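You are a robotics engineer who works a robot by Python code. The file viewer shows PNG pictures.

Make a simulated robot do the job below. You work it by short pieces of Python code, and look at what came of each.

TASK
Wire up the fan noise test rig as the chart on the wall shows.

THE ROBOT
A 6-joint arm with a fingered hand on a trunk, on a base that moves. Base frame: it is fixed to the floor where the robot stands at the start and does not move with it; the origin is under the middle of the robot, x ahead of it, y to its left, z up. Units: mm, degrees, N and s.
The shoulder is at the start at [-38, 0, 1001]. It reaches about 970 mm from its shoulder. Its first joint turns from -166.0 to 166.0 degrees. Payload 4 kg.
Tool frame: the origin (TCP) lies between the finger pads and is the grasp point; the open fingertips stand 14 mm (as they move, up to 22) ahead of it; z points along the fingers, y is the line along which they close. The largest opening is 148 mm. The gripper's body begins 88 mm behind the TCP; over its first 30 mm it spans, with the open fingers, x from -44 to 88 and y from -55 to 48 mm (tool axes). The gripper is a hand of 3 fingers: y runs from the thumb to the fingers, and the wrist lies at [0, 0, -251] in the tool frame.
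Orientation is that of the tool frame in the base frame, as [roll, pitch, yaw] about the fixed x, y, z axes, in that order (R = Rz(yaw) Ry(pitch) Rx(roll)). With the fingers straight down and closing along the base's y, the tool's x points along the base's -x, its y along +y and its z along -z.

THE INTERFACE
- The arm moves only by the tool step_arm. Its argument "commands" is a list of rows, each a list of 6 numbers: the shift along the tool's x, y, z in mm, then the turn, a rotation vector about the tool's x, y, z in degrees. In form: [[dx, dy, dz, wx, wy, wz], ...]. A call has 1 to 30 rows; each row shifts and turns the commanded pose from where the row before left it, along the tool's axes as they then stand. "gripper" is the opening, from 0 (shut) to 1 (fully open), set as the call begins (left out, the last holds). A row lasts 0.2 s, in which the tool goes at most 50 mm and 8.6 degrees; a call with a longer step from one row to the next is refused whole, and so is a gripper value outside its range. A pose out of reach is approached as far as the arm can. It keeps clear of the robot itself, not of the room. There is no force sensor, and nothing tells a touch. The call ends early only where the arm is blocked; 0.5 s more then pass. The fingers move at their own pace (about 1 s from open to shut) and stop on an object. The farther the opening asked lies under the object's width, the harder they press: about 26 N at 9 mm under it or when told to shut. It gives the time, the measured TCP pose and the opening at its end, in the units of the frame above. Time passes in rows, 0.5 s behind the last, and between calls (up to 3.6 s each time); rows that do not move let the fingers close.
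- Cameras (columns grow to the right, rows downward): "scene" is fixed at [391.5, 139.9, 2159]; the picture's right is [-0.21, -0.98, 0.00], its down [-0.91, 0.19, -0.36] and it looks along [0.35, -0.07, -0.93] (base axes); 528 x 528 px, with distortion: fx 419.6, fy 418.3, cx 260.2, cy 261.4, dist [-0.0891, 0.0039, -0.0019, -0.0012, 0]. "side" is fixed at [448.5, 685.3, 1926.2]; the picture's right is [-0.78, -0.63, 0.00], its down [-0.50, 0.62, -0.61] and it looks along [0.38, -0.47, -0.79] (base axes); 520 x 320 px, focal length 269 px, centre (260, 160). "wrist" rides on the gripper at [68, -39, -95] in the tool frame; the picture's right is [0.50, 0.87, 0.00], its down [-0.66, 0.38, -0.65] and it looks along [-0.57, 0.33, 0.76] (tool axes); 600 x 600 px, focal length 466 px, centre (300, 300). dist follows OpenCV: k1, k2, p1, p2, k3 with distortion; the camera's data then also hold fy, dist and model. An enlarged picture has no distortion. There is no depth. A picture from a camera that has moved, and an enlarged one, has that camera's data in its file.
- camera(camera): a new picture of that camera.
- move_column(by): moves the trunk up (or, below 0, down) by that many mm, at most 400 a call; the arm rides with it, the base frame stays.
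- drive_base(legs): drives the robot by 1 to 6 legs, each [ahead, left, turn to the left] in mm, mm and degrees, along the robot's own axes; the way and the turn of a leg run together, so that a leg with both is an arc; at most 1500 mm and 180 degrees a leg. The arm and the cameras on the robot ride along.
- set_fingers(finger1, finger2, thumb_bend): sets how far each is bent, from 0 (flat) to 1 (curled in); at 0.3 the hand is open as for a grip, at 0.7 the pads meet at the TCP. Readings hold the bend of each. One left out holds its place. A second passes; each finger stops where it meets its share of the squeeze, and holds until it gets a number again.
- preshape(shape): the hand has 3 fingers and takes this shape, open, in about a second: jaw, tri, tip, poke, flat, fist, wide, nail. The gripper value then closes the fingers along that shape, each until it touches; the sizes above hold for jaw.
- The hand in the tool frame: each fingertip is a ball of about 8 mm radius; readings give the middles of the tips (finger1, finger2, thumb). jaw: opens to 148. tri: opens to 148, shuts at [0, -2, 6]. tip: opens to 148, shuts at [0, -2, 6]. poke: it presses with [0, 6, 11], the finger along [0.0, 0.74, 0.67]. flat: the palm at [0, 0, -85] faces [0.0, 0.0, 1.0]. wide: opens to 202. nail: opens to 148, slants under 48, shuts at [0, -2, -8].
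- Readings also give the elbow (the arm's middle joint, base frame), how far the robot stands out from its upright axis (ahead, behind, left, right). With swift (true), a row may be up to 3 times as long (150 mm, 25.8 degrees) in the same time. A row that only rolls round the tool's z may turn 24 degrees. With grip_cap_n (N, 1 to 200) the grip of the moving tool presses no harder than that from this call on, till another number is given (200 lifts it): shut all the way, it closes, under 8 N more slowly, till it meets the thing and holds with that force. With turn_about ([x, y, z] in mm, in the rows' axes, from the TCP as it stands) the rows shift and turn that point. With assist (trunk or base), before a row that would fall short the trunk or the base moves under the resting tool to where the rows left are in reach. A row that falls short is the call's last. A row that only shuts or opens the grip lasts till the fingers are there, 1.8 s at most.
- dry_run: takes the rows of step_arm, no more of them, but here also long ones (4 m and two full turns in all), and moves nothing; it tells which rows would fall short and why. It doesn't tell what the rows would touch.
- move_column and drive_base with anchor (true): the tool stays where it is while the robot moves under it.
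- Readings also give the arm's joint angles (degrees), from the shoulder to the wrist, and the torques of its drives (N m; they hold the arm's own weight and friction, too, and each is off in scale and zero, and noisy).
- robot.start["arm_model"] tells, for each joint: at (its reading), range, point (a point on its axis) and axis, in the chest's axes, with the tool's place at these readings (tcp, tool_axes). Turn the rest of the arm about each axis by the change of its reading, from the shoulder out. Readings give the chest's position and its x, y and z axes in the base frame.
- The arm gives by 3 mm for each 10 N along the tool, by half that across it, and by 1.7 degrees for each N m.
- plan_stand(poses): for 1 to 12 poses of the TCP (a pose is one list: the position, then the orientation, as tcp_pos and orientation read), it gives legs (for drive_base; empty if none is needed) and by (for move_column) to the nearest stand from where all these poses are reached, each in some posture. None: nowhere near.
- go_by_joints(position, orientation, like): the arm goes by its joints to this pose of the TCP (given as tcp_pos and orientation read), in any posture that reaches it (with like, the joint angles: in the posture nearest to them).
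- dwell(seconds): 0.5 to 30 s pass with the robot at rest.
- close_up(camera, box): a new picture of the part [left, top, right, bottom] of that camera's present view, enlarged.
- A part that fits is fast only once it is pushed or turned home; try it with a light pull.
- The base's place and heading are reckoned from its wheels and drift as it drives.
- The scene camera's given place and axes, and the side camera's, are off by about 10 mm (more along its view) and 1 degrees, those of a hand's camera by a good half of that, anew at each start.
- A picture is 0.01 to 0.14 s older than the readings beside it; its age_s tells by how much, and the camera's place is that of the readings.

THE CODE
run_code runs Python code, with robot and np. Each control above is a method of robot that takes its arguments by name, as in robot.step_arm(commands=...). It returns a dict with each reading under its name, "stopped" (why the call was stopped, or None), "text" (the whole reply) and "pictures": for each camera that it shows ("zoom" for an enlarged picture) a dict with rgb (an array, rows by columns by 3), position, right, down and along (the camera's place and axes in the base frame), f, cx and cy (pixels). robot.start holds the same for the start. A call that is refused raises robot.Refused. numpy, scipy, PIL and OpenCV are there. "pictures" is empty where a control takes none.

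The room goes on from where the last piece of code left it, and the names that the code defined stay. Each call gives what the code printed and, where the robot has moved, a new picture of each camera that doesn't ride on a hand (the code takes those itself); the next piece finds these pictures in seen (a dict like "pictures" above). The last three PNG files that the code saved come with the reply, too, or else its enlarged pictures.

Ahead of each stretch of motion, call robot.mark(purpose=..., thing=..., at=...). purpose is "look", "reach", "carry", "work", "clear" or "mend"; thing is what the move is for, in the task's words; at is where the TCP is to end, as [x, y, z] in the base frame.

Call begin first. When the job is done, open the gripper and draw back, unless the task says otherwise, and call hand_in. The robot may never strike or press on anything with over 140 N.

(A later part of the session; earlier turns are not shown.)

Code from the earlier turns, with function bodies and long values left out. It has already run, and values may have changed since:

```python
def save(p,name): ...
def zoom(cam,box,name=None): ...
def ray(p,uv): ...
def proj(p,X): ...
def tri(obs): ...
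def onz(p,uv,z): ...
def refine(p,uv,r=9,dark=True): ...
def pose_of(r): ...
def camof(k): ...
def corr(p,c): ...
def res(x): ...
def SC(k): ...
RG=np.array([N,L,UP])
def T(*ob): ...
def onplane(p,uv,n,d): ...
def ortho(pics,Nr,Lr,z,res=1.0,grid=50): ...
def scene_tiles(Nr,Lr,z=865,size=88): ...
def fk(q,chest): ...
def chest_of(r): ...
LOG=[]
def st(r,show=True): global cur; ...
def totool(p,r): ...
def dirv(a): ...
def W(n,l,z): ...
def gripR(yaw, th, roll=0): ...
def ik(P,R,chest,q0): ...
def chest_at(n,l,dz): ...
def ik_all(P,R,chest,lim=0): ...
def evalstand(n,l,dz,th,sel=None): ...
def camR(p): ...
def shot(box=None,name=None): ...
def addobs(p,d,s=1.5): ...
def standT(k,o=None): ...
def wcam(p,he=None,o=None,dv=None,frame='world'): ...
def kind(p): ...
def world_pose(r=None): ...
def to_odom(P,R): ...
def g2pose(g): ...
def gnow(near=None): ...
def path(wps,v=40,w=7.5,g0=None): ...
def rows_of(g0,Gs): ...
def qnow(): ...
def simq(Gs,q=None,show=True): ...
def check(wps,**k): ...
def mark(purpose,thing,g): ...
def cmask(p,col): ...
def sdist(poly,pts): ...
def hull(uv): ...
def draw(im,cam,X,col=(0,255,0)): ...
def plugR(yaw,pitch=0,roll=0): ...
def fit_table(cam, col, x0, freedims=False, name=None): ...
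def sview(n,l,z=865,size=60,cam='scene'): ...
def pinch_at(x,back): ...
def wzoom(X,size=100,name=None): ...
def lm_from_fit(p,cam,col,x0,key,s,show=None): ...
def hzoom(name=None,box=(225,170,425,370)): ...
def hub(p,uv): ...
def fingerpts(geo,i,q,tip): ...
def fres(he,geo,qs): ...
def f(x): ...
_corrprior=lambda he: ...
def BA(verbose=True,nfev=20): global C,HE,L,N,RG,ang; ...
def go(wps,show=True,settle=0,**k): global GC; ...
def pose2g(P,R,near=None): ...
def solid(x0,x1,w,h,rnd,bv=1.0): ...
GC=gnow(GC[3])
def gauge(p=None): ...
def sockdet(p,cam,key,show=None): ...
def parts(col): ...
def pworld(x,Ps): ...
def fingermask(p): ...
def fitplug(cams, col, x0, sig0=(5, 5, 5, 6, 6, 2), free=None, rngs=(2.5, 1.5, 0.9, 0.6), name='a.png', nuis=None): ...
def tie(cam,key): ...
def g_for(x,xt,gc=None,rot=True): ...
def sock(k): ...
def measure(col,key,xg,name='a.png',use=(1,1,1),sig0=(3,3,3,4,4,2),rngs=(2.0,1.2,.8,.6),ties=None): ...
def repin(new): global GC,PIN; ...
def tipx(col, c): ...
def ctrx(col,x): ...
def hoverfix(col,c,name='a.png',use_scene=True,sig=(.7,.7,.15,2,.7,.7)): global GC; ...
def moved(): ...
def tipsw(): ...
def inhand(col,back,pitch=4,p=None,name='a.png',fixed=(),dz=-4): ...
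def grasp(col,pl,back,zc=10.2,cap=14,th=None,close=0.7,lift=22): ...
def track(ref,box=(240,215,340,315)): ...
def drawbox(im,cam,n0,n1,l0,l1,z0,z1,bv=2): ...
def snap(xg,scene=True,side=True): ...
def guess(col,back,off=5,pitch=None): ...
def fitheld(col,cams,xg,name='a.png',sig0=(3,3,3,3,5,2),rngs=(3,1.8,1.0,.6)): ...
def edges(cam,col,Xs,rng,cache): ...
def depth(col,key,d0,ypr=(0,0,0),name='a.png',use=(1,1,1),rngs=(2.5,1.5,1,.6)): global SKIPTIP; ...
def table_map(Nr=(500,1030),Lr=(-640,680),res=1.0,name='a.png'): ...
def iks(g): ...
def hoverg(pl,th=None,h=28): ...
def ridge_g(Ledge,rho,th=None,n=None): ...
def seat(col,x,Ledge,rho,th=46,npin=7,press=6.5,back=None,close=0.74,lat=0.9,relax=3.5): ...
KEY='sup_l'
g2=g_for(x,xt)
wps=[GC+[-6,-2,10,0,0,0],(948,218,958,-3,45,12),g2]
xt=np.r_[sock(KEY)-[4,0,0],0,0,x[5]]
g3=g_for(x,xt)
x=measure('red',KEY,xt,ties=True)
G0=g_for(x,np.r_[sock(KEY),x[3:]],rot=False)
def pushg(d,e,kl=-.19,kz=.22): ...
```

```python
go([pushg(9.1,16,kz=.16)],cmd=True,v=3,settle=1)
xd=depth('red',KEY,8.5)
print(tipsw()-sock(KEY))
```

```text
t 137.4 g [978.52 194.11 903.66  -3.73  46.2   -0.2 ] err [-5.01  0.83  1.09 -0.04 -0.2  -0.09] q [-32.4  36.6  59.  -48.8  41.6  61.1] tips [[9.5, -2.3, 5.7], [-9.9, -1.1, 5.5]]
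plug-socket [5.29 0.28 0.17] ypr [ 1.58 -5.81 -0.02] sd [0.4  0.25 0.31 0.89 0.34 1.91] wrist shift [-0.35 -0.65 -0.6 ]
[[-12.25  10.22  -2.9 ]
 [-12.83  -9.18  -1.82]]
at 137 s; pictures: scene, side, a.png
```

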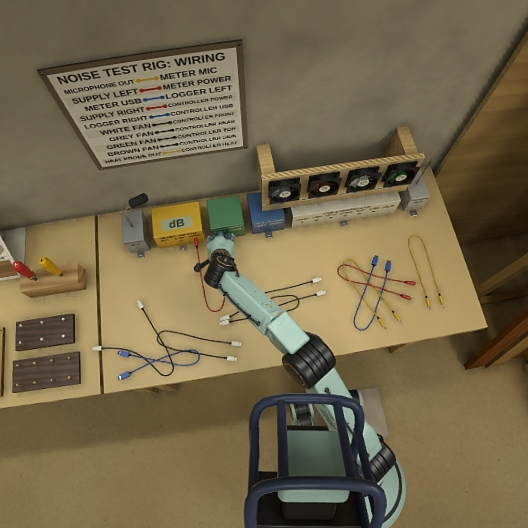

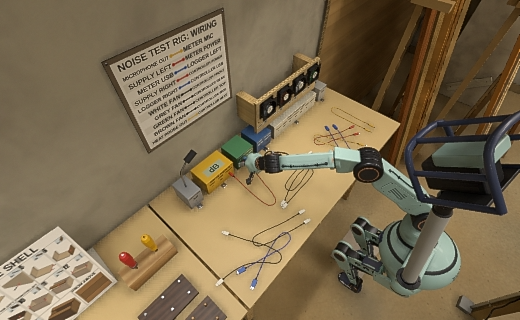

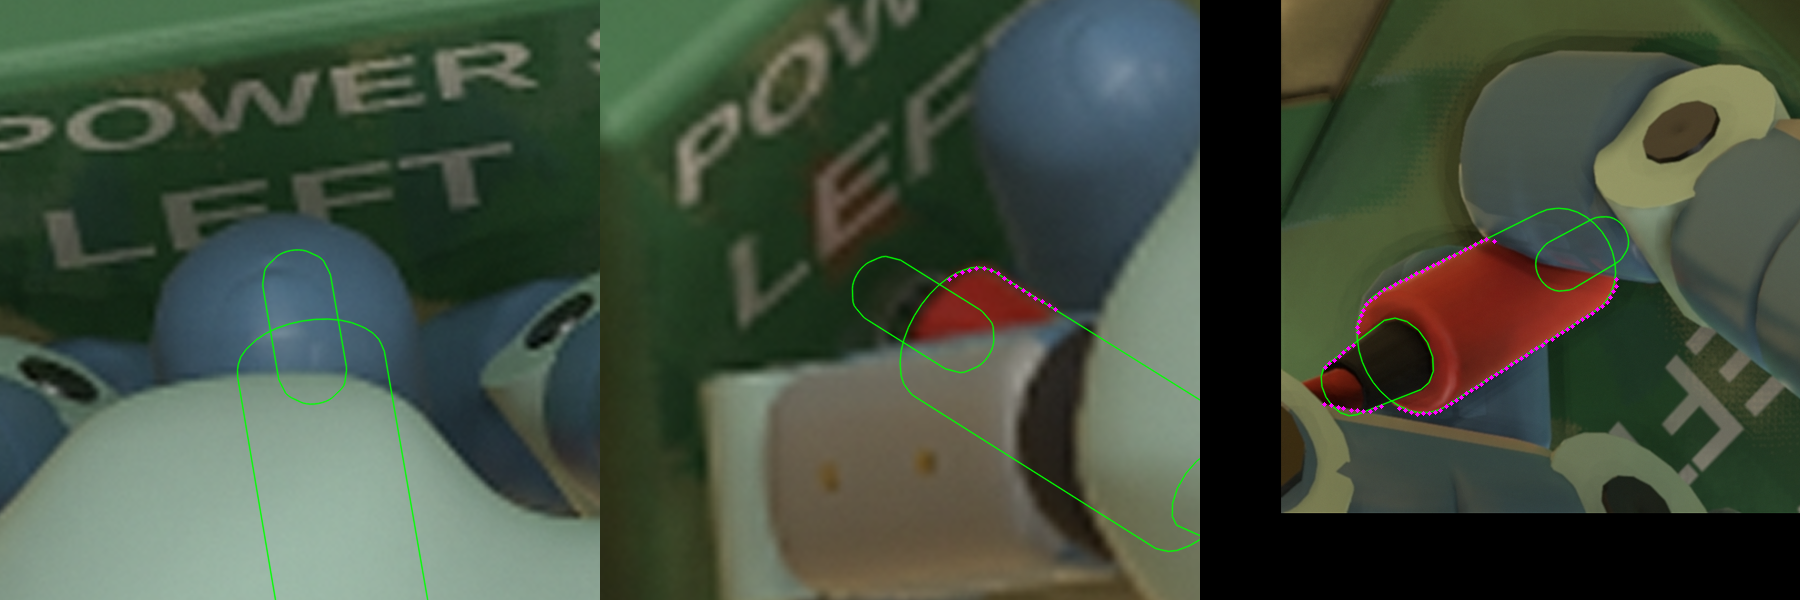

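```python
for r in LOG[-42:]:
    P,R=world_pose(r);g=pose2g(P,R,0);tw=(np.array(r['fingertips'])[:2]@R.T+P)@RG.T
    print(r['time'],g.round(1),r['bend'],np.array(r['fingertips'])[:2].round(1).tolist(),'mid',tw.mean(0).round(1))
```

```text
68.8 [939.9 255.2 871.4  23.7  48.4   0.2] [0.65, 0.66, 1.0] [[12.5, 6.6, 9.5], [-11.5, 7.4, 9.4]] mid [941.8 256.6 868.8]
70.7 [926.  277.  903.8   2.8  42.9   0.1] [0.66, 0.67, 1.0] [[11.9, 6.5, 8.9], [-10.8, 3.0, 8.5]] mid [925.8 277.5 900. ]
71.7 [953.7 278.9 909.9   3.1  44.6   0.2] [0.66, 0.67, 1.0] [[11.9, 6.5, 8.9], [-10.8, 3.0, 8.5]] mid [953.7 279.5 906. ]
75.1 [960.3 278.2 909.    3.1  44.6   0.3] [0.66, 0.67, 1.0] [[11.9, 6.5, 8.9], [-12.1, 2.5, 9.4]] mid [960.4 278.1 904.6]
79.9 [945.1 265.9 886.9  21.1  48.1   0.1] [0.68, 0.69, 1.0] [[9.5, 6.2, 7.8], [-7.9, 1.2, 8.1]] mid [943.8 266.2 882.7]
81.2 [945.  265.9 886.9  21.   48.   -0. ] [0.62, 0.63, 1.0] [[19.2, 11.6, 6.1], [-19.2, 11.4, 6.4]] mid [947.7 266.9 889.7]
82.3 [953.3 268.6 869.9  21.   48.1  -0.1] [0.62, 0.62, 1.0] [[19.2, 11.6, 6.1], [-19.2, 11.4, 6.4]] mid [955.9 269.6 872.7]
83.6 [953.4 268.6 871.2  21.   48.2   0.1] [0.66, 0.66, 1.0] [[12.2, 6.9, 8.4], [-12.1, 6.7, 6.7]] mid [954.  268.9 869.6]
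85.9 [987.3 245.  972.9  -0.1  46.2  20.2] [0.66, 0.68, 1.0] [[13.4, 5.2, 8.3], [-10.1, 5.0, 7.8]] mid [987.2 247.7 970.5]
87.7 [990.9 245.1 962.8   2.3  47.6  19.9] [0.66, 0.68, 1.0] [[13.4, 5.2, 8.3], [-10.1, 5.0, 7.8]] mid [990.7 247.8 960.4]
89.2 [989.8 247.2 960.3   2.3  47.7  20. ] [0.65, 0.67, 0.99] [[13.7, 6.1, 9.3], [-9.3, 6.1, 8.3]] mid [990.8 250.3 958.3]
90.0 [989.7 245.8 959.3   2.3  47.8  19.9] [0.65, 0.67, 1.0] [[13.7, 6.1, 9.3], [-11.0, 6.5, 8.0]] mid [990.8 248.  957.3]
90.9 [989.9 245.6 959.6   2.3  47.8  19.9] [0.66, 0.68, 1.0] [[11.1, 5.5, 8.4], [-10.5, 4.3, 6.3]] mid [989.1 246.8 957.1]
92.9 [927.5 278.3 904.5   1.4  47.5   0.3] [0.66, 0.68, 1.0] [[11.1, 5.5, 8.4], [-9.8, 3.3, 7.3]] mid [926.7 279.  900.9]
95.8 [953.3 277.4 905.6   4.5  49.1  -0.2] [0.66, 0.68, 1.0] [[11.1, 5.5, 8.4], [-9.8, 3.3, 7.3]] mid [952.6 278.  902.1]
97.8 [960.7 277.6 904.6   4.5  49.1  -0.2] [0.67, 0.68, 1.0] [[12.4, 4.0, 8.6], [-10.0, 2.8, 6.2]] mid [959.  278.7 900.6]
99.2 [962.8 278.1 906.3   4.5  49.1  -0.1] [0.67, 0.69, 1.0] [[10.9, 3.1, 7.3], [-10.0, 2.8, 6.2]] mid [960.4 278.3 902.4]
100.3 [965.5 278.7 907.1   4.5  49.1  -0.2] [0.68, 0.7, 1.0] [[12.4, 1.3, 7.4], [-9.1, 0.2, 6.2]] mid [961.5 280.  901.5]
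101.8 [970.  277.2 907.6   4.5  49.1  -0.1] [0.68, 0.71, 1.0] [[12.4, 1.3, 7.4], [-8.8, -1.8, 4.7]] mid [964.9 278.6 901.7]
103.1 [967.2 280.1 906.6   4.4  49.3  -0.1] [0.67, 0.69, 1.0] [[12.4, 3.4, 7.6], [-10.6, 1.8, 6.2]] mid [964.6 280.8 902.3]
104.4 [966.9 280.6 906.4   4.4  49.3  -0.2] [0.63, 0.63, 1.0] [[18.1, 9.5, 6.2], [-18.0, 10.3, 5.7]] mid [968.4 280.7 908.2]
105.3 [959.5 278.8 902.   -0.   49.1   0. ] [0.63, 0.63, 1.0] [[18.1, 9.5, 6.2], [-18.0, 10.3, 5.7]] mid [961.1 278.9 903.9]
105.8 [958.5 279.3 899.3  -0.   49.1   0. ] [0.63, 0.63, 1.0] [[18.1, 9.5, 6.2], [-18.0, 10.3, 5.7]] mid [960.  279.3 901.2]
107.0 [958.6 279.4 899.8   0.2  49.3  -0.1] [0.67, 0.67, 1.0] [[12.5, 6.1, 6.4], [-12.2, 6.7, 6.5]] mid [958.2 279.6 898.6]
108.1 [959.1 280.2 902.4   0.1  49.    0.1] [0.67, 0.67, 1.0] [[12.5, 6.1, 6.4], [-11.9, 6.1, 5.3]] mid [958.  280.5 901.5]
109.0 [960.5 278.3 902.5   0.2  49.2   0. ] [0.68, 0.68, 1.0] [[10.7, 3.6, 4.9], [-12.3, 4.1, 5.1]] mid [957.3 277.5 900.3]
110.5 [964.6 280.  906.    0.2  49.1   0. ] [0.7, 0.7, 1.0] [[10.8, -0.5, 3.8], [-11.1, -1.7, 3.6]] mid [957.2 279.9 901. ]
111.8 [970.9 278.7 906.4   0.2  49.    0.1] [0.71, 0.71, 1.0] [[10.9, -4.3, 3.1], [-10.5, -3.3, 2.9]] mid [961.2 278.9 899.9]
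112.7 [974.4 278.8 908.5   0.2  49.    0.1] [0.71, 0.71, 1.0] [[10.9, -4.3, 3.1], [-10.5, -3.3, 2.9]] mid [964.7 278.9 902. ]
114.2 [964.7 277.7 903.4   0.1  49.1   0. ] [0.68, 0.68, 1.0] [[12.7, 2.9, 4.9], [-11.4, 3.5, 6.5]] mid [961.7 278.4 900.4]
115.3 [962.  278.8 902.2   0.1  49.2  -0.1] [0.62, 0.62, 1.0] [[19.7, 10.7, 5.0], [-20.7, 11.1, 6.2]] mid [964.  278.3 905. ]
120.0 [ 699.1   -0.6  886.8 -127.8   43.8    0.1] [0.62, 0.62, 1.0] [[19.7, 10.7, 5.0], [-20.7, 11.1, 6.2]] mid [697.4  -2.  889.4]
121.0 [ 690.7  -10.9  869.7 -127.8   43.8    0.1] [0.62, 0.62, 1.0] [[19.7, 10.7, 5.0], [-20.7, 11.1, 6.2]] mid [688.9 -12.3 872.3]
122.3 [ 691.2   -9.9  870.8 -127.8   43.8    0.1] [0.66, 0.65, 1.0] [[12.3, 8.7, 6.7], [-13.6, 7.7, 8.3]] mid [689.7 -10.7 870.2]
127.6 [985.9 243.3 973.8   0.2  43.3  20.2] [0.67, 0.66, 1.0] [[10.6, 5.8, 7.5], [-12.3, 4.7, 7.3]] mid [985.2 243.3 971.1]
129.7 [992.2 250.  957.7  -1.1  46.5  20.3] [0.66, 0.66, 1.0] [[11.9, 4.9, 8.8], [-11.9, 4.8, 9.0]] mid [992.6 251.4 954.1]
130.3 [992.5 249.  959.2  -1.2  46.5  20.2] [0.67, 0.67, 1.0] [[11.7, 5.0, 9.1], [-12.4, 2.9, 7.9]] mid [991.9 250.2 955.1]
131.2 [992.6 248.9 959.4  -1.2  46.5  20.2] [0.68, 0.67, 1.0] [[11.0, 4.1, 6.1], [-12.2, 3.6, 8.3]] mid [991.  249.6 956. ]
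133.2 [934.9 194.9 899.4  -6.2  45.5   0. ] [0.68, 0.67, 1.0] [[11.0, 4.1, 6.1], [-12.2, 3.6, 8.3]] mid [933.1 194.5 896. ]
134.0 [953.7 195.1 900.2  -3.9  46.5  -0.2] [0.67, 0.67, 1.0] [[11.0, 4.1, 6.1], [-12.2, 3.6, 8.3]] mid [952.  194.6 896.7]
135.9 [968.6 194.1 904.1  -3.6  46.6  -0.1] [0.69, 0.68, 1.0] [[10.3, -0.1, 6.0], [-11.5, -0.4, 7.3]] mid [963.7 193.8 898.1]
137.4 [978.5 194.1 903.7  -3.7  46.2  -0.2] [0.7, 0.69, 1.0] [[9.5, -2.3, 5.7], [-9.9, -1.1, 5.5]] mid [971.9 194.3 897.3]
at 137 s; pictures: none, as the robot has not moved
```

```python
mark('mend','red cable plug in SUPPLY LEFT',(959,193.8,901,0,47,0))
go([GC+[-9,1.8,-2.5,0,0,0]],cmd=True,v=6,show=False)
r=st(robot.set_fingers(finger1=0.628,finger2=0.628),False)
go([(959.5,194.6,901,0,47,0)],cmd=True,v=8,settle=1)
xd=depth('red',KEY,5.3);print(tipsw()-sock(KEY))
```

```text
t 140.7 g [957.89 192.79 902.83  -0.13  47.2    0.3 ] err [-1.61 -1.81  1.83 -0.13  0.2   0.3 ] q [-32.6  31.7  68.6 -52.6  35.7  64.3] tips [[20.2, 10.3, 6.3], [-18.3, 11.0, 6.1]]
plug-socket [4.74 0.2  0.59] ypr [ 0.79 -2.27  0.02] sd [0.18 0.14 0.19 0.5  0.28 1.87] wrist shift [0.58 0.46 0.52]
[[-24.34  19.18   5.12]
 [-24.1  -19.33   5.57]]
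at 141 s; pictures: scene, side, a.png
```

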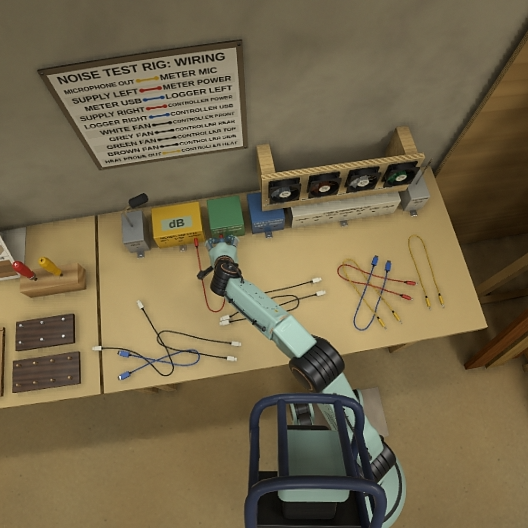

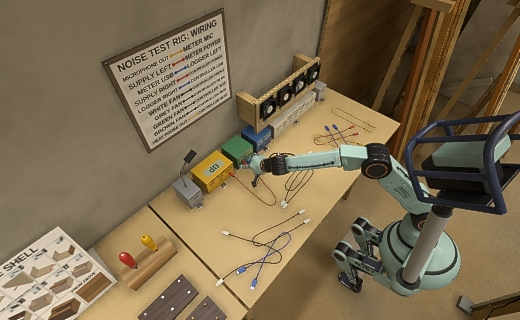

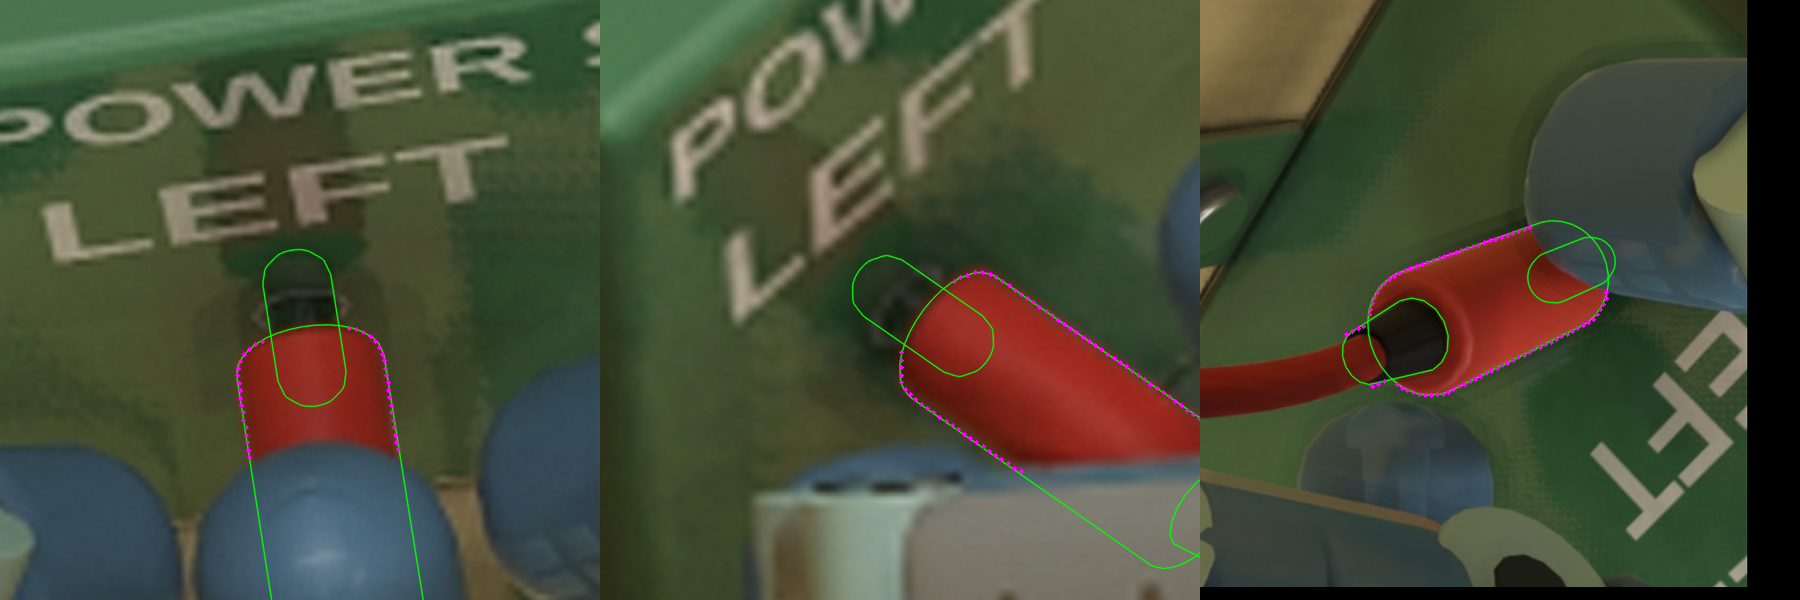

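```python
r=st(robot.set_fingers(finger1=0.74,finger2=0.74),False);print(r['bend'],r['fingertips'][:2],tipsw()-sock(KEY))
G0=GC.copy();G0[0]-=4.74;G0[2]+=1.0
mark('work','red cable plug into SUPPLY LEFT',pushg(9,16))
go([pushg(7.5,12,kz=.2)],cmd=True,v=3.5,settle=1)
xd=depth('red',KEY,7);print(tipsw()-sock(KEY))
```

```text
[0.68, 0.68, 1.0] [[10.8, 4.0, 5.7], [-11.5, 4.1, 4.7]] [[-27.33  10.7    0.66]
 [-28.05 -11.6    1.3 ]]
t 143.8 g [970.1  192.93 908.49  -0.23  47.     0.3 ] err [-4.16  0.61  4.09 -0.23  0.    0.3 ] q [-31.9  33.1  65.1 -49.4  36.6  60.4] tips [[11.1, -3.3, 3.4], [-10.8, -1.1, 4.4]]
plug-socket [ 5.33 -0.41  0.36] ypr [ 2.01 -0.43  0.14] sd [0.32 0.24 0.33 0.71 0.6  1.92] wrist shift [-1.23 -0.32 -0.31]
[[-23.52  10.3    2.77]
 [-21.38 -11.62   3.58]]
at 144 s; pictures: scene, side, a.png
```

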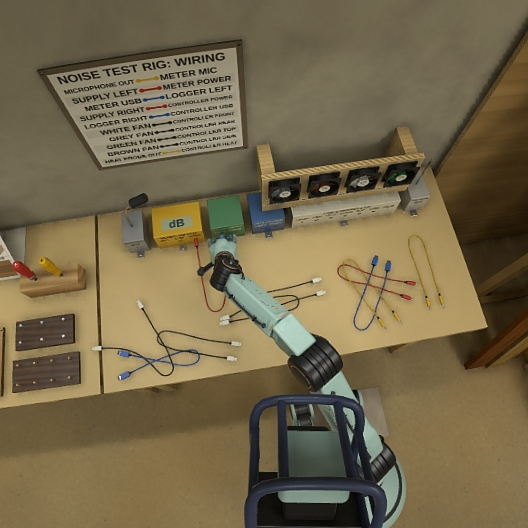

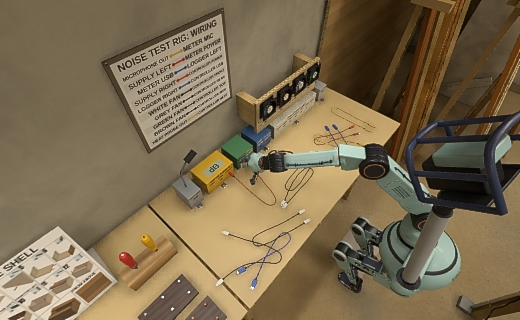

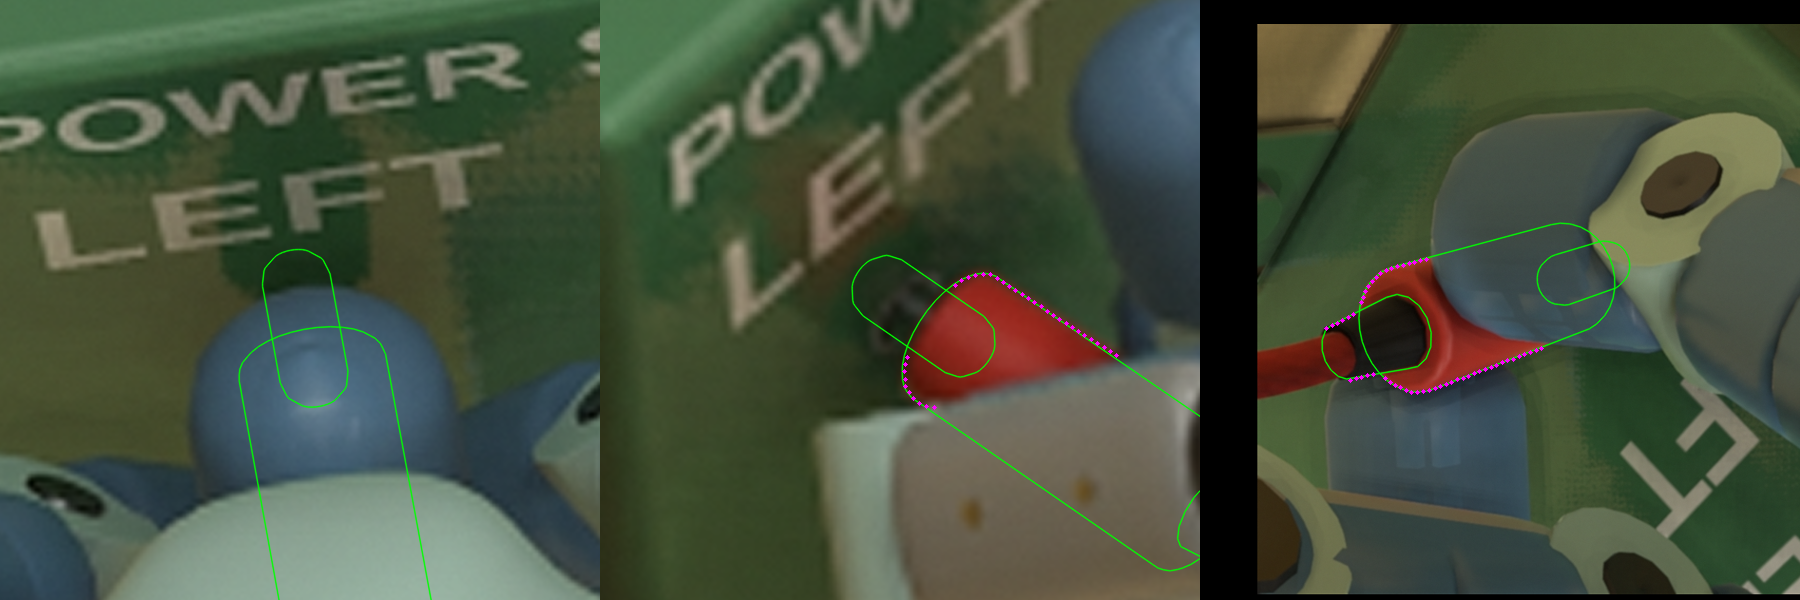

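```python
go([GC+[5.5,0,0.3,0,0,0]],cmd=True,v=3,settle=1)
xd=depth('red',KEY,8);print(tipsw()-sock(KEY))
```

```text
t 144.5 g [973.35 192.1  909.19  -0.23  47.     0.3 ] err [-6.41 -0.22  4.49 -0.23  0.    0.3 ] q [-31.7  33.9  63.3 -48.4  37.   59. ] tips [[9.5, -2.6, 2.5], [-9.5, -0.7, 2.9]]
plug-socket [ 5.49 -0.12  0.12] ypr [-0.79 -0.26 -0.14] sd [0.39 0.28 0.34 0.83 0.63 1.94] wrist shift [0.95 2.5  0.85]
[[-20.46   7.87   4.58]
 [-18.95 -11.15   5.6 ]]
at 145 s; pictures: scene, side, a.png
```

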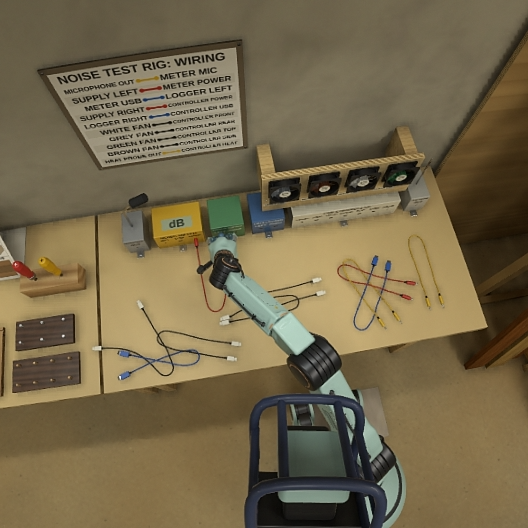

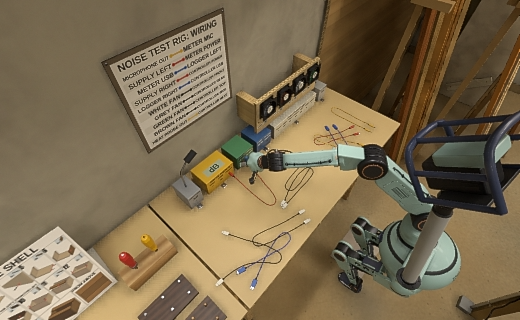

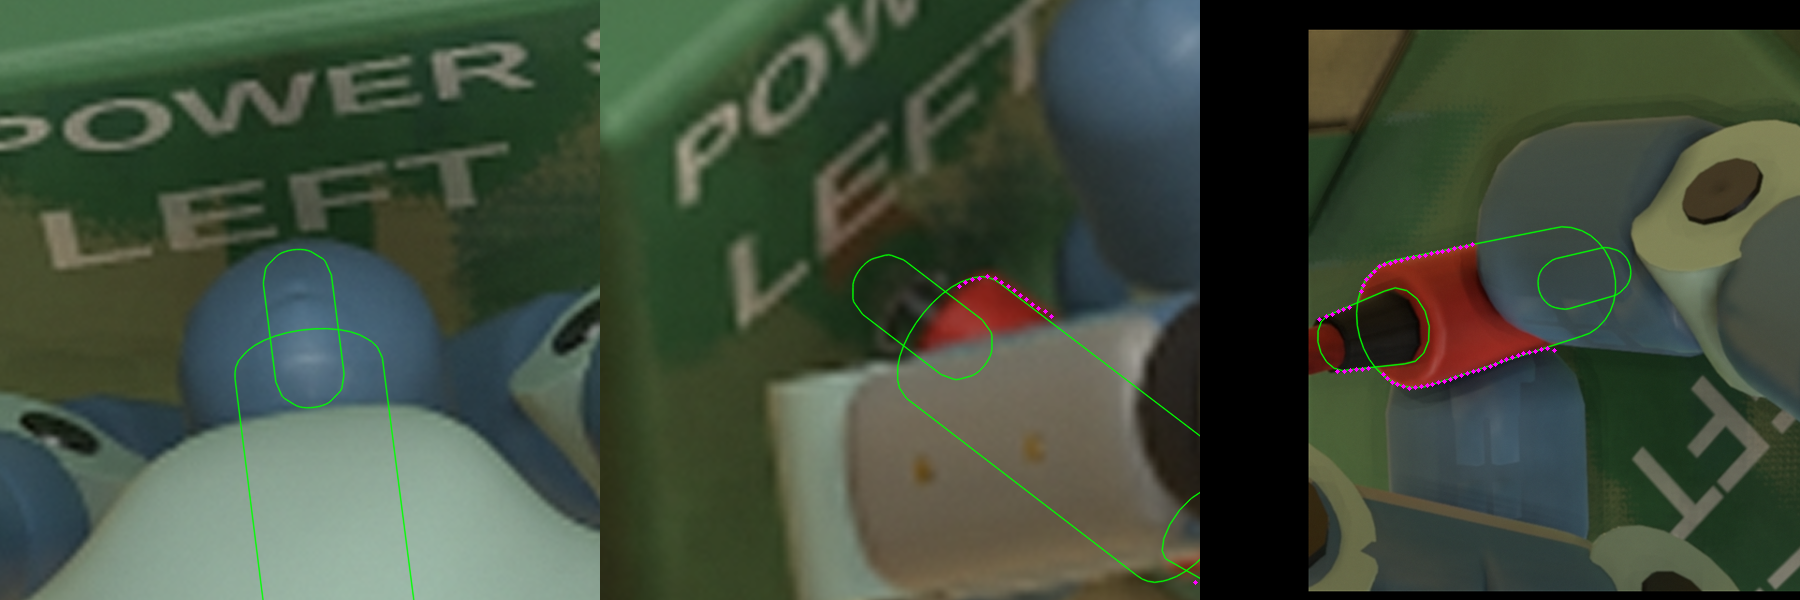

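```python
mark('mend','red cable plug in SUPPLY LEFT',(951,194.2,901,0,47,0))
go([GC+[-11,1.2,-3,0,0,0]],cmd=True,v=8,show=False)
r=st(robot.set_fingers(finger1=0.635,finger2=0.635),False)
go([(951.2,194.4,901,0,47,0)],cmd=True,v=8,settle=1)
xd=depth('red',KEY,5.3);print(tipsw()-sock(KEY))
```

```text
t 147.6 g [950.68 192.71 902.41  -0.13  47.1    0.3 ] err [-0.52 -1.69  1.41 -0.13  0.1   0.3 ] q [-33.   30.4  71.1 -54.2  35.3  66.3] tips [[18.6, 10.0, 5.4], [-19.1, 10.6, 6.3]]
plug-socket [5.03 0.1  0.69] ypr [ 3.06  2.85 -0.  ] sd [0.15 0.14 0.17 0.44 0.37 1.87] wrist shift [-0.58  0.2   0.54]
[[-32.41  17.49   5.09]
 [-31.43 -20.21   4.72]]
at 148 s; pictures: scene, side, a.png
```

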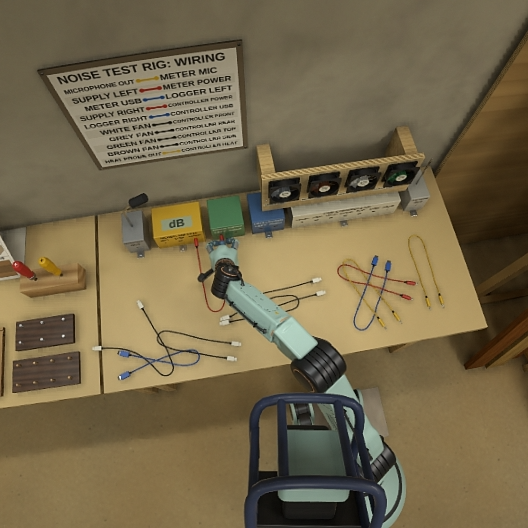

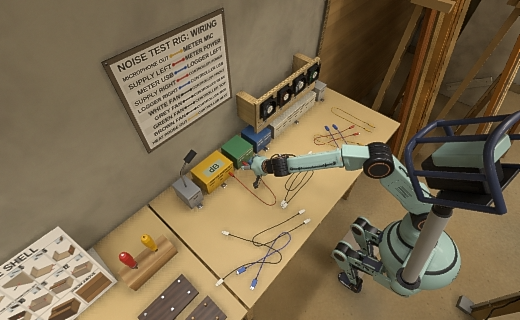

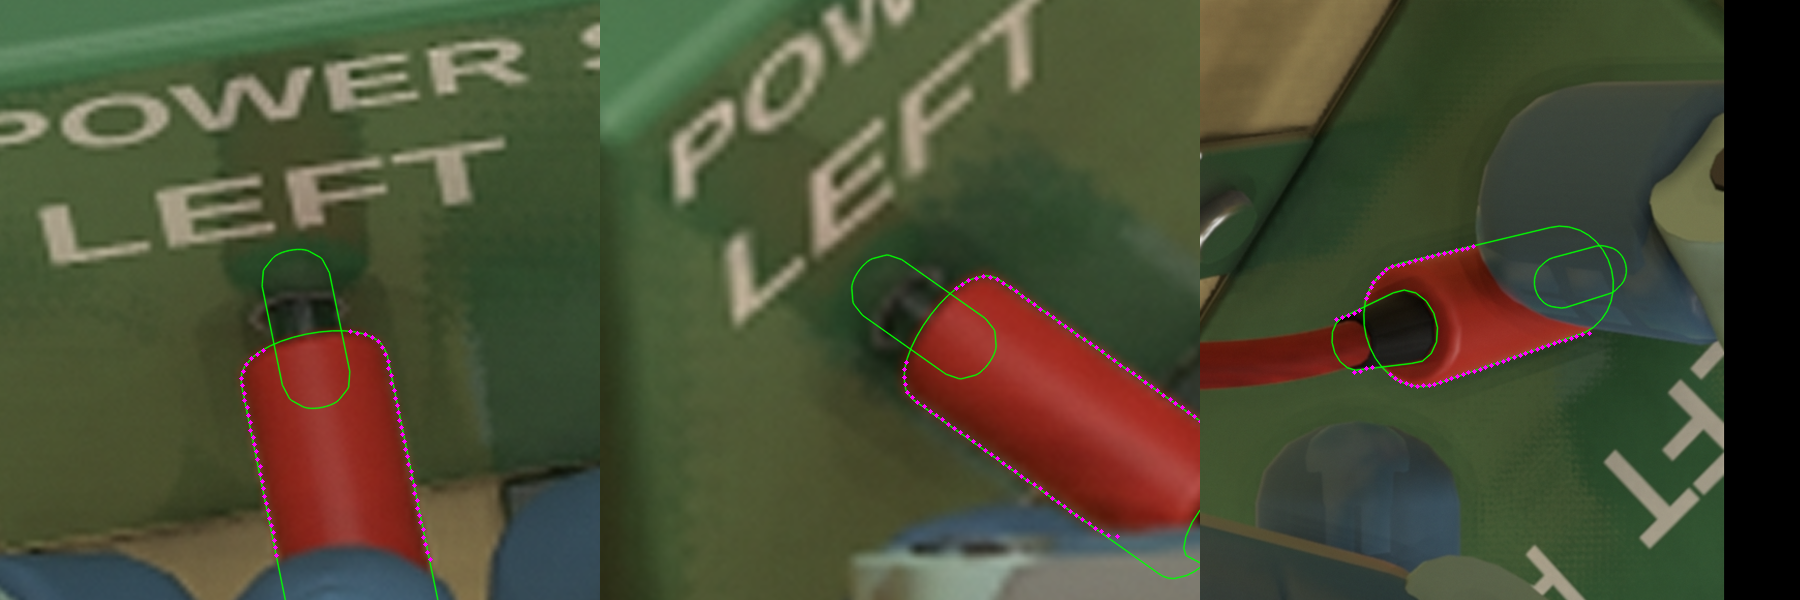

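```python
r=st(robot.set_fingers(finger1=0.72,finger2=0.72),False);print(r['bend'],r['fingertips'][:2],tipsw()-sock(KEY))
xd=depth('red',KEY,5.3,(3,3,0))
```

```text
[0.69, 0.69, 1.0] [[9.2, 3.4, 6.1], [-9.0, 3.5, 5.6]] [[-38.16   9.04   1.25]
 [-38.5   -9.17   1.57]]
plug-socket [4.9  0.02 0.33] ypr [1.29 4.47 0.  ] sd [0.16 0.16 0.3  0.51 0.92 1.95] wrist shift [0.45 0.07 0.94]
at 149 s; pictures: scene, side, a.png
```

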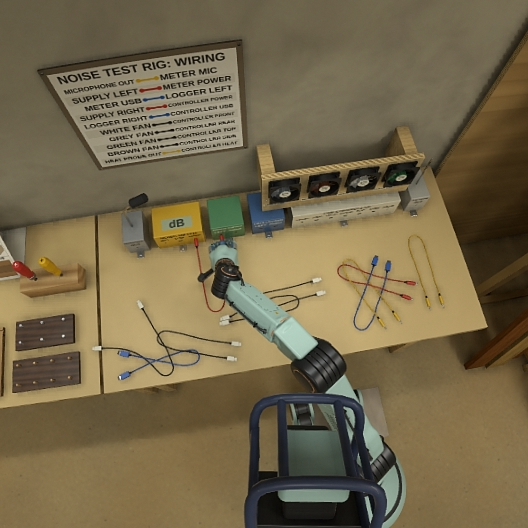

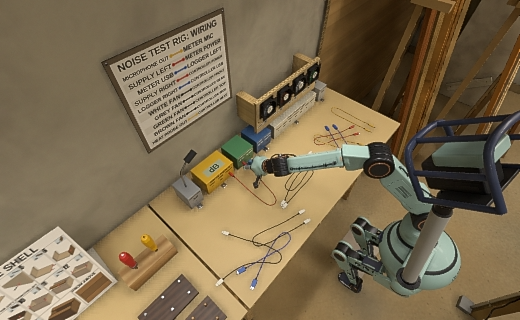

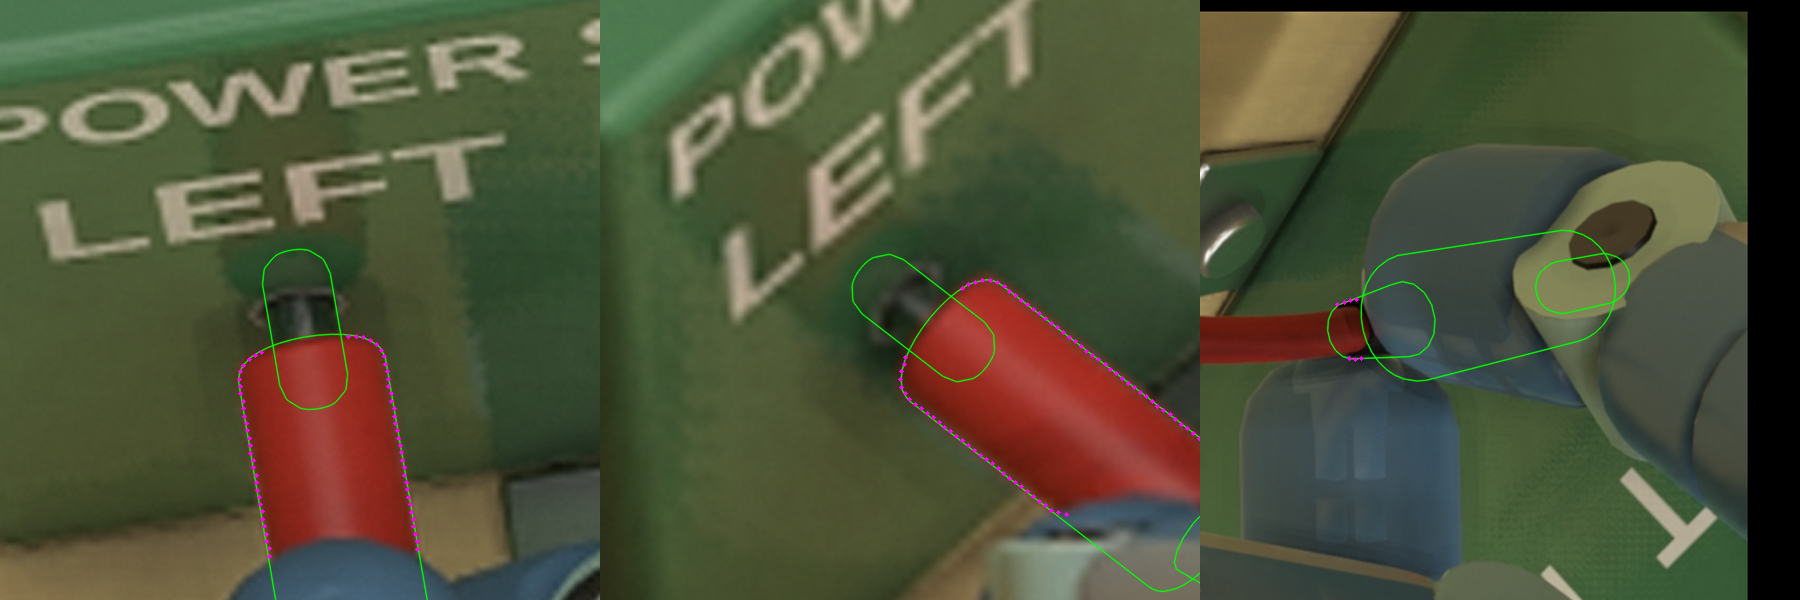

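```python
r=st(robot.set_fingers(finger1=0.66,finger2=0.66),False)
go([GC+[0.5,-.3,-3.6,0,0,0]],cmd=True,v=8,settle=0)
r=st(robot.set_fingers(finger1=0.73,finger2=0.73),False);print(r['bend'],r['fingertips'][:2],tipsw()-sock(KEY))
xd=depth('red',KEY,5.,(1.3,4,0))
```

```text
t 150.3 g [950.33 193.69 900.11  -0.13  47.1    0.2 ] err [-1.37 -0.41  2.71 -0.13  0.1   0.2 ] q [-32.9  30.6  71.3 -54.5  35.1  66.8] tips [[13.5, 6.9, 6.3], [-12.6, 7.2, 6.0]]
[0.7, 0.69, 1.0] [[9.5, 2.6, 5.6], [-9.2, 4.1, 6.2]] [[-38.01   9.6   -2.75]
 [-36.55  -9.1   -2.13]]
plug-socket [ 4.7  -0.    0.32] ypr [0.97 4.73 0.07] sd [0.16 0.15 0.28 0.46 0.81 1.95] wrist shift [-0.15 -0.26  0.59]
at 152 s; pictures: scene, side, a.png
```

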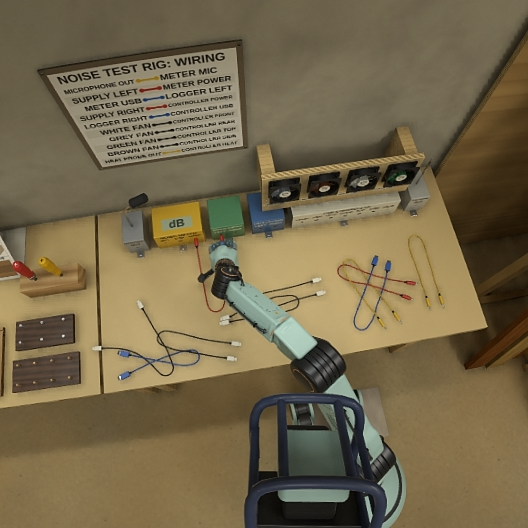

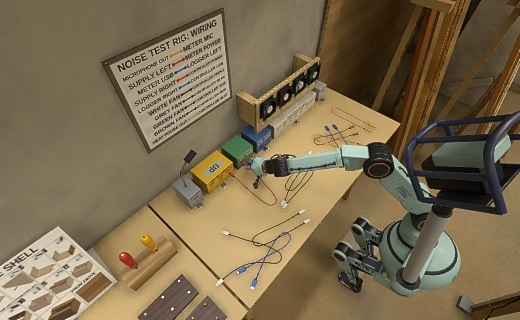

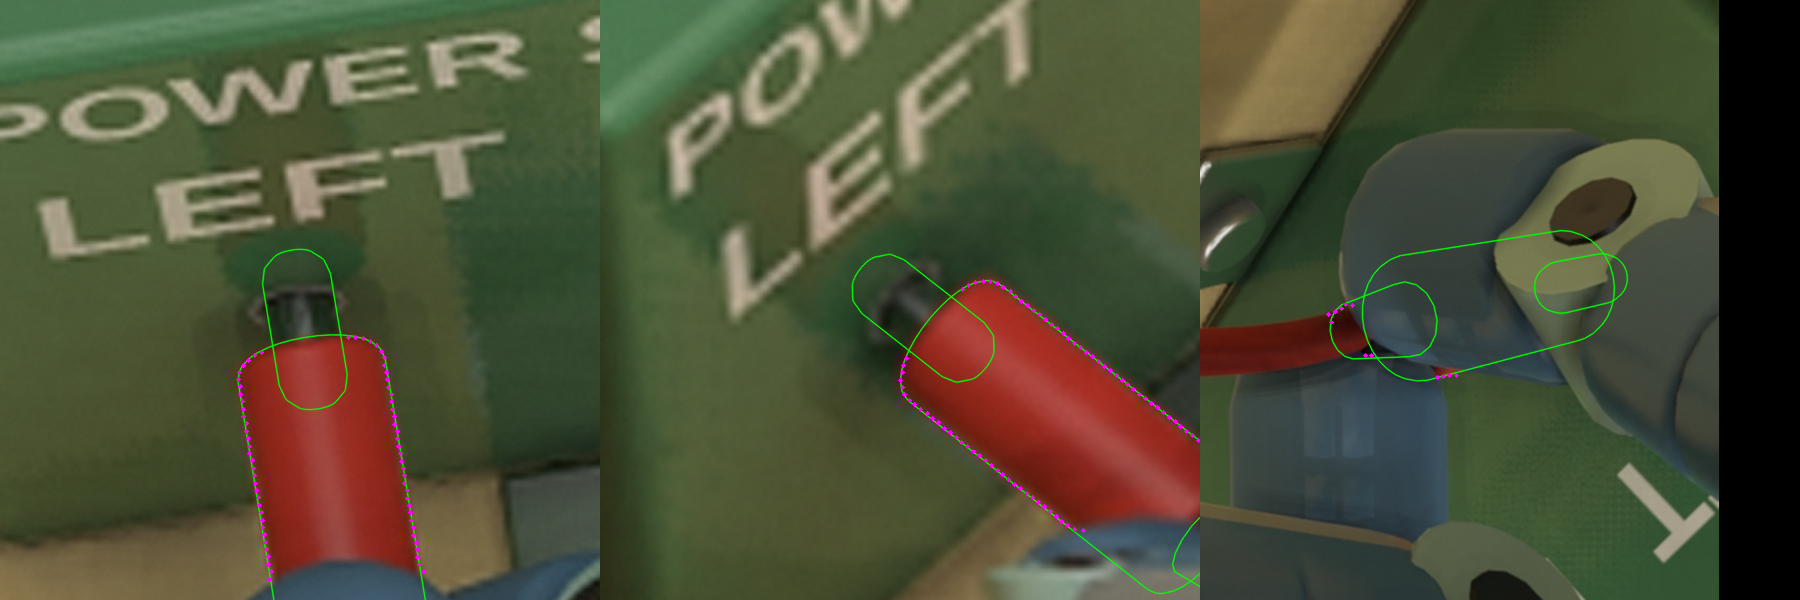

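```python
mark('work','red cable plug into SUPPLY LEFT',GC+[20,-1,3.5,0,0,0])
go([GC+[4,0,2.8,0,0,0],GC+[16,-1,3.6,0,0,0]],cmd=True,v=3.5,settle=1)
xd=depth('red',KEY,7.5);print(tipsw()-sock(KEY))
```

```text
t 153.7 g [961.78 193.12 903.19  -0.03  47.     0.2 ] err [-5.92  0.02  2.19 -0.03 -0.    0.2 ] q [-32.2  32.3  67.2 -51.   36.   62.4] tips [[9.6, -4.3, 2.0], [-8.3, -3.2, 1.6]]
plug-socket [ 8.96 -0.25 -0.04] ypr [0.02 0.23 0.2 ] sd [0.19 0.19 0.31 0.76 1.09 1.95] wrist shift [-0.24  0.3  -0.98]
[[-33.58   8.95  -2.33]
 [-33.14  -8.96  -1.32]]
at 154 s; pictures: scene, side, a.png
```

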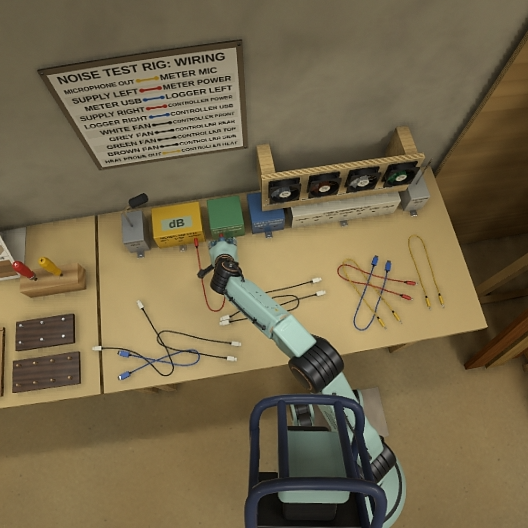

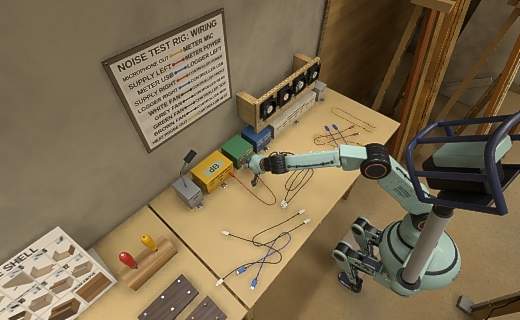

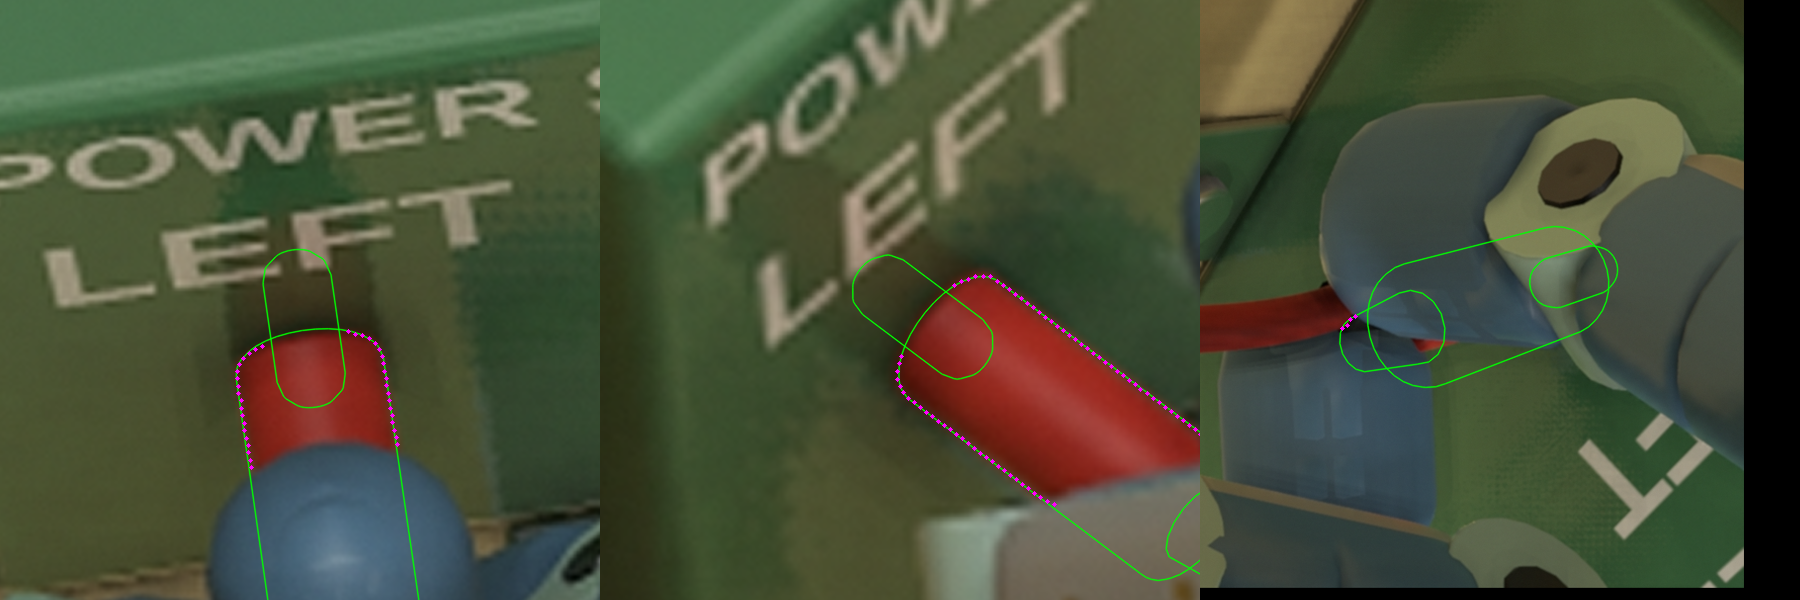

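```python
go([GC+[2.5,0,0.3,0,0,0]],cmd=True,v=3,show=False)
go([GC+[-16.5,1,-1,0,0,0]],cmd=True,v=6,settle=0)
xd=depth('red',KEY,9);print(tipsw()-sock(KEY))
```

```text
t 155.2 g [955.45 191.65 901.09  -0.23  47.     0.3 ] err [ 1.75 -2.45  0.79 -0.23  0.    0.3 ] q [-32.6  31.1  70.  -53.3  35.4  65.3] tips [[7.6, 0.7, 4.2], [-7.0, 3.3, 4.5]]
plug-socket [9.28 0.05 0.09] ypr [1.22 0.91 0.08] sd [0.16 0.16 0.31 0.49 0.92 1.93] wrist shift [0.11 0.16 0.1 ]
[[-34.87   5.49  -2.27]
 [-32.94  -9.13  -0.65]]
at 155 s; pictures: scene, side, a.png
```

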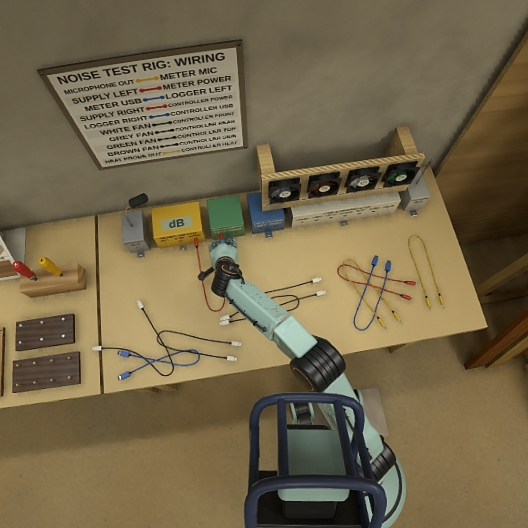

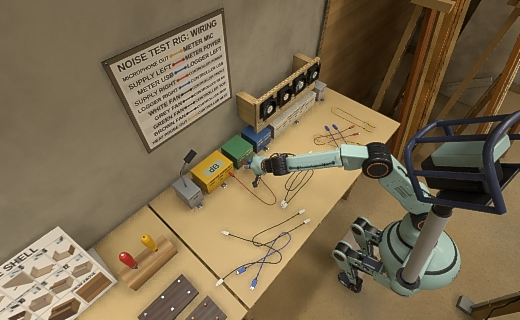

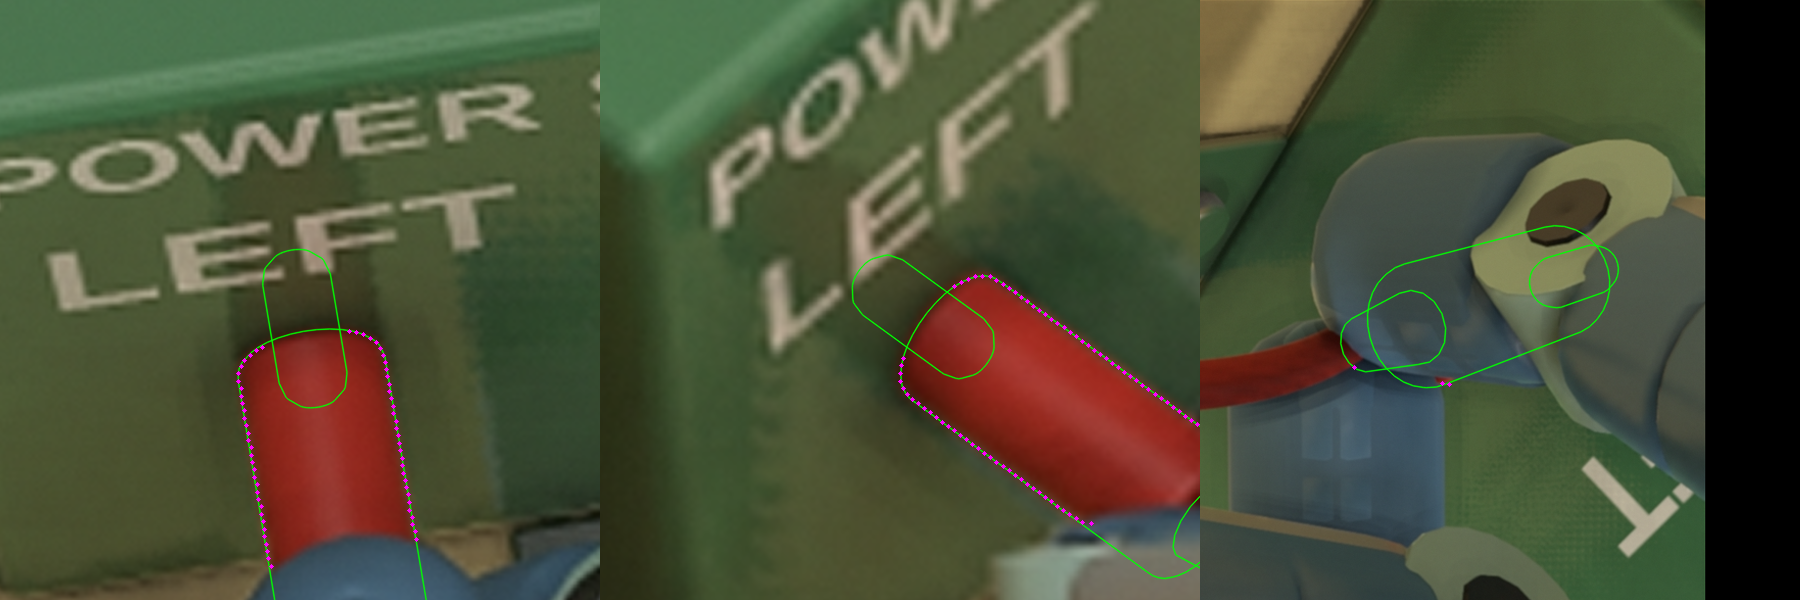

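```python
DONE={'met_pow':9.3,'sup_l':9.28}
t=table_map((520,1030),(-600,300),0.7,'a.png')
```

```text
at 155 s; pictures: a.png
```

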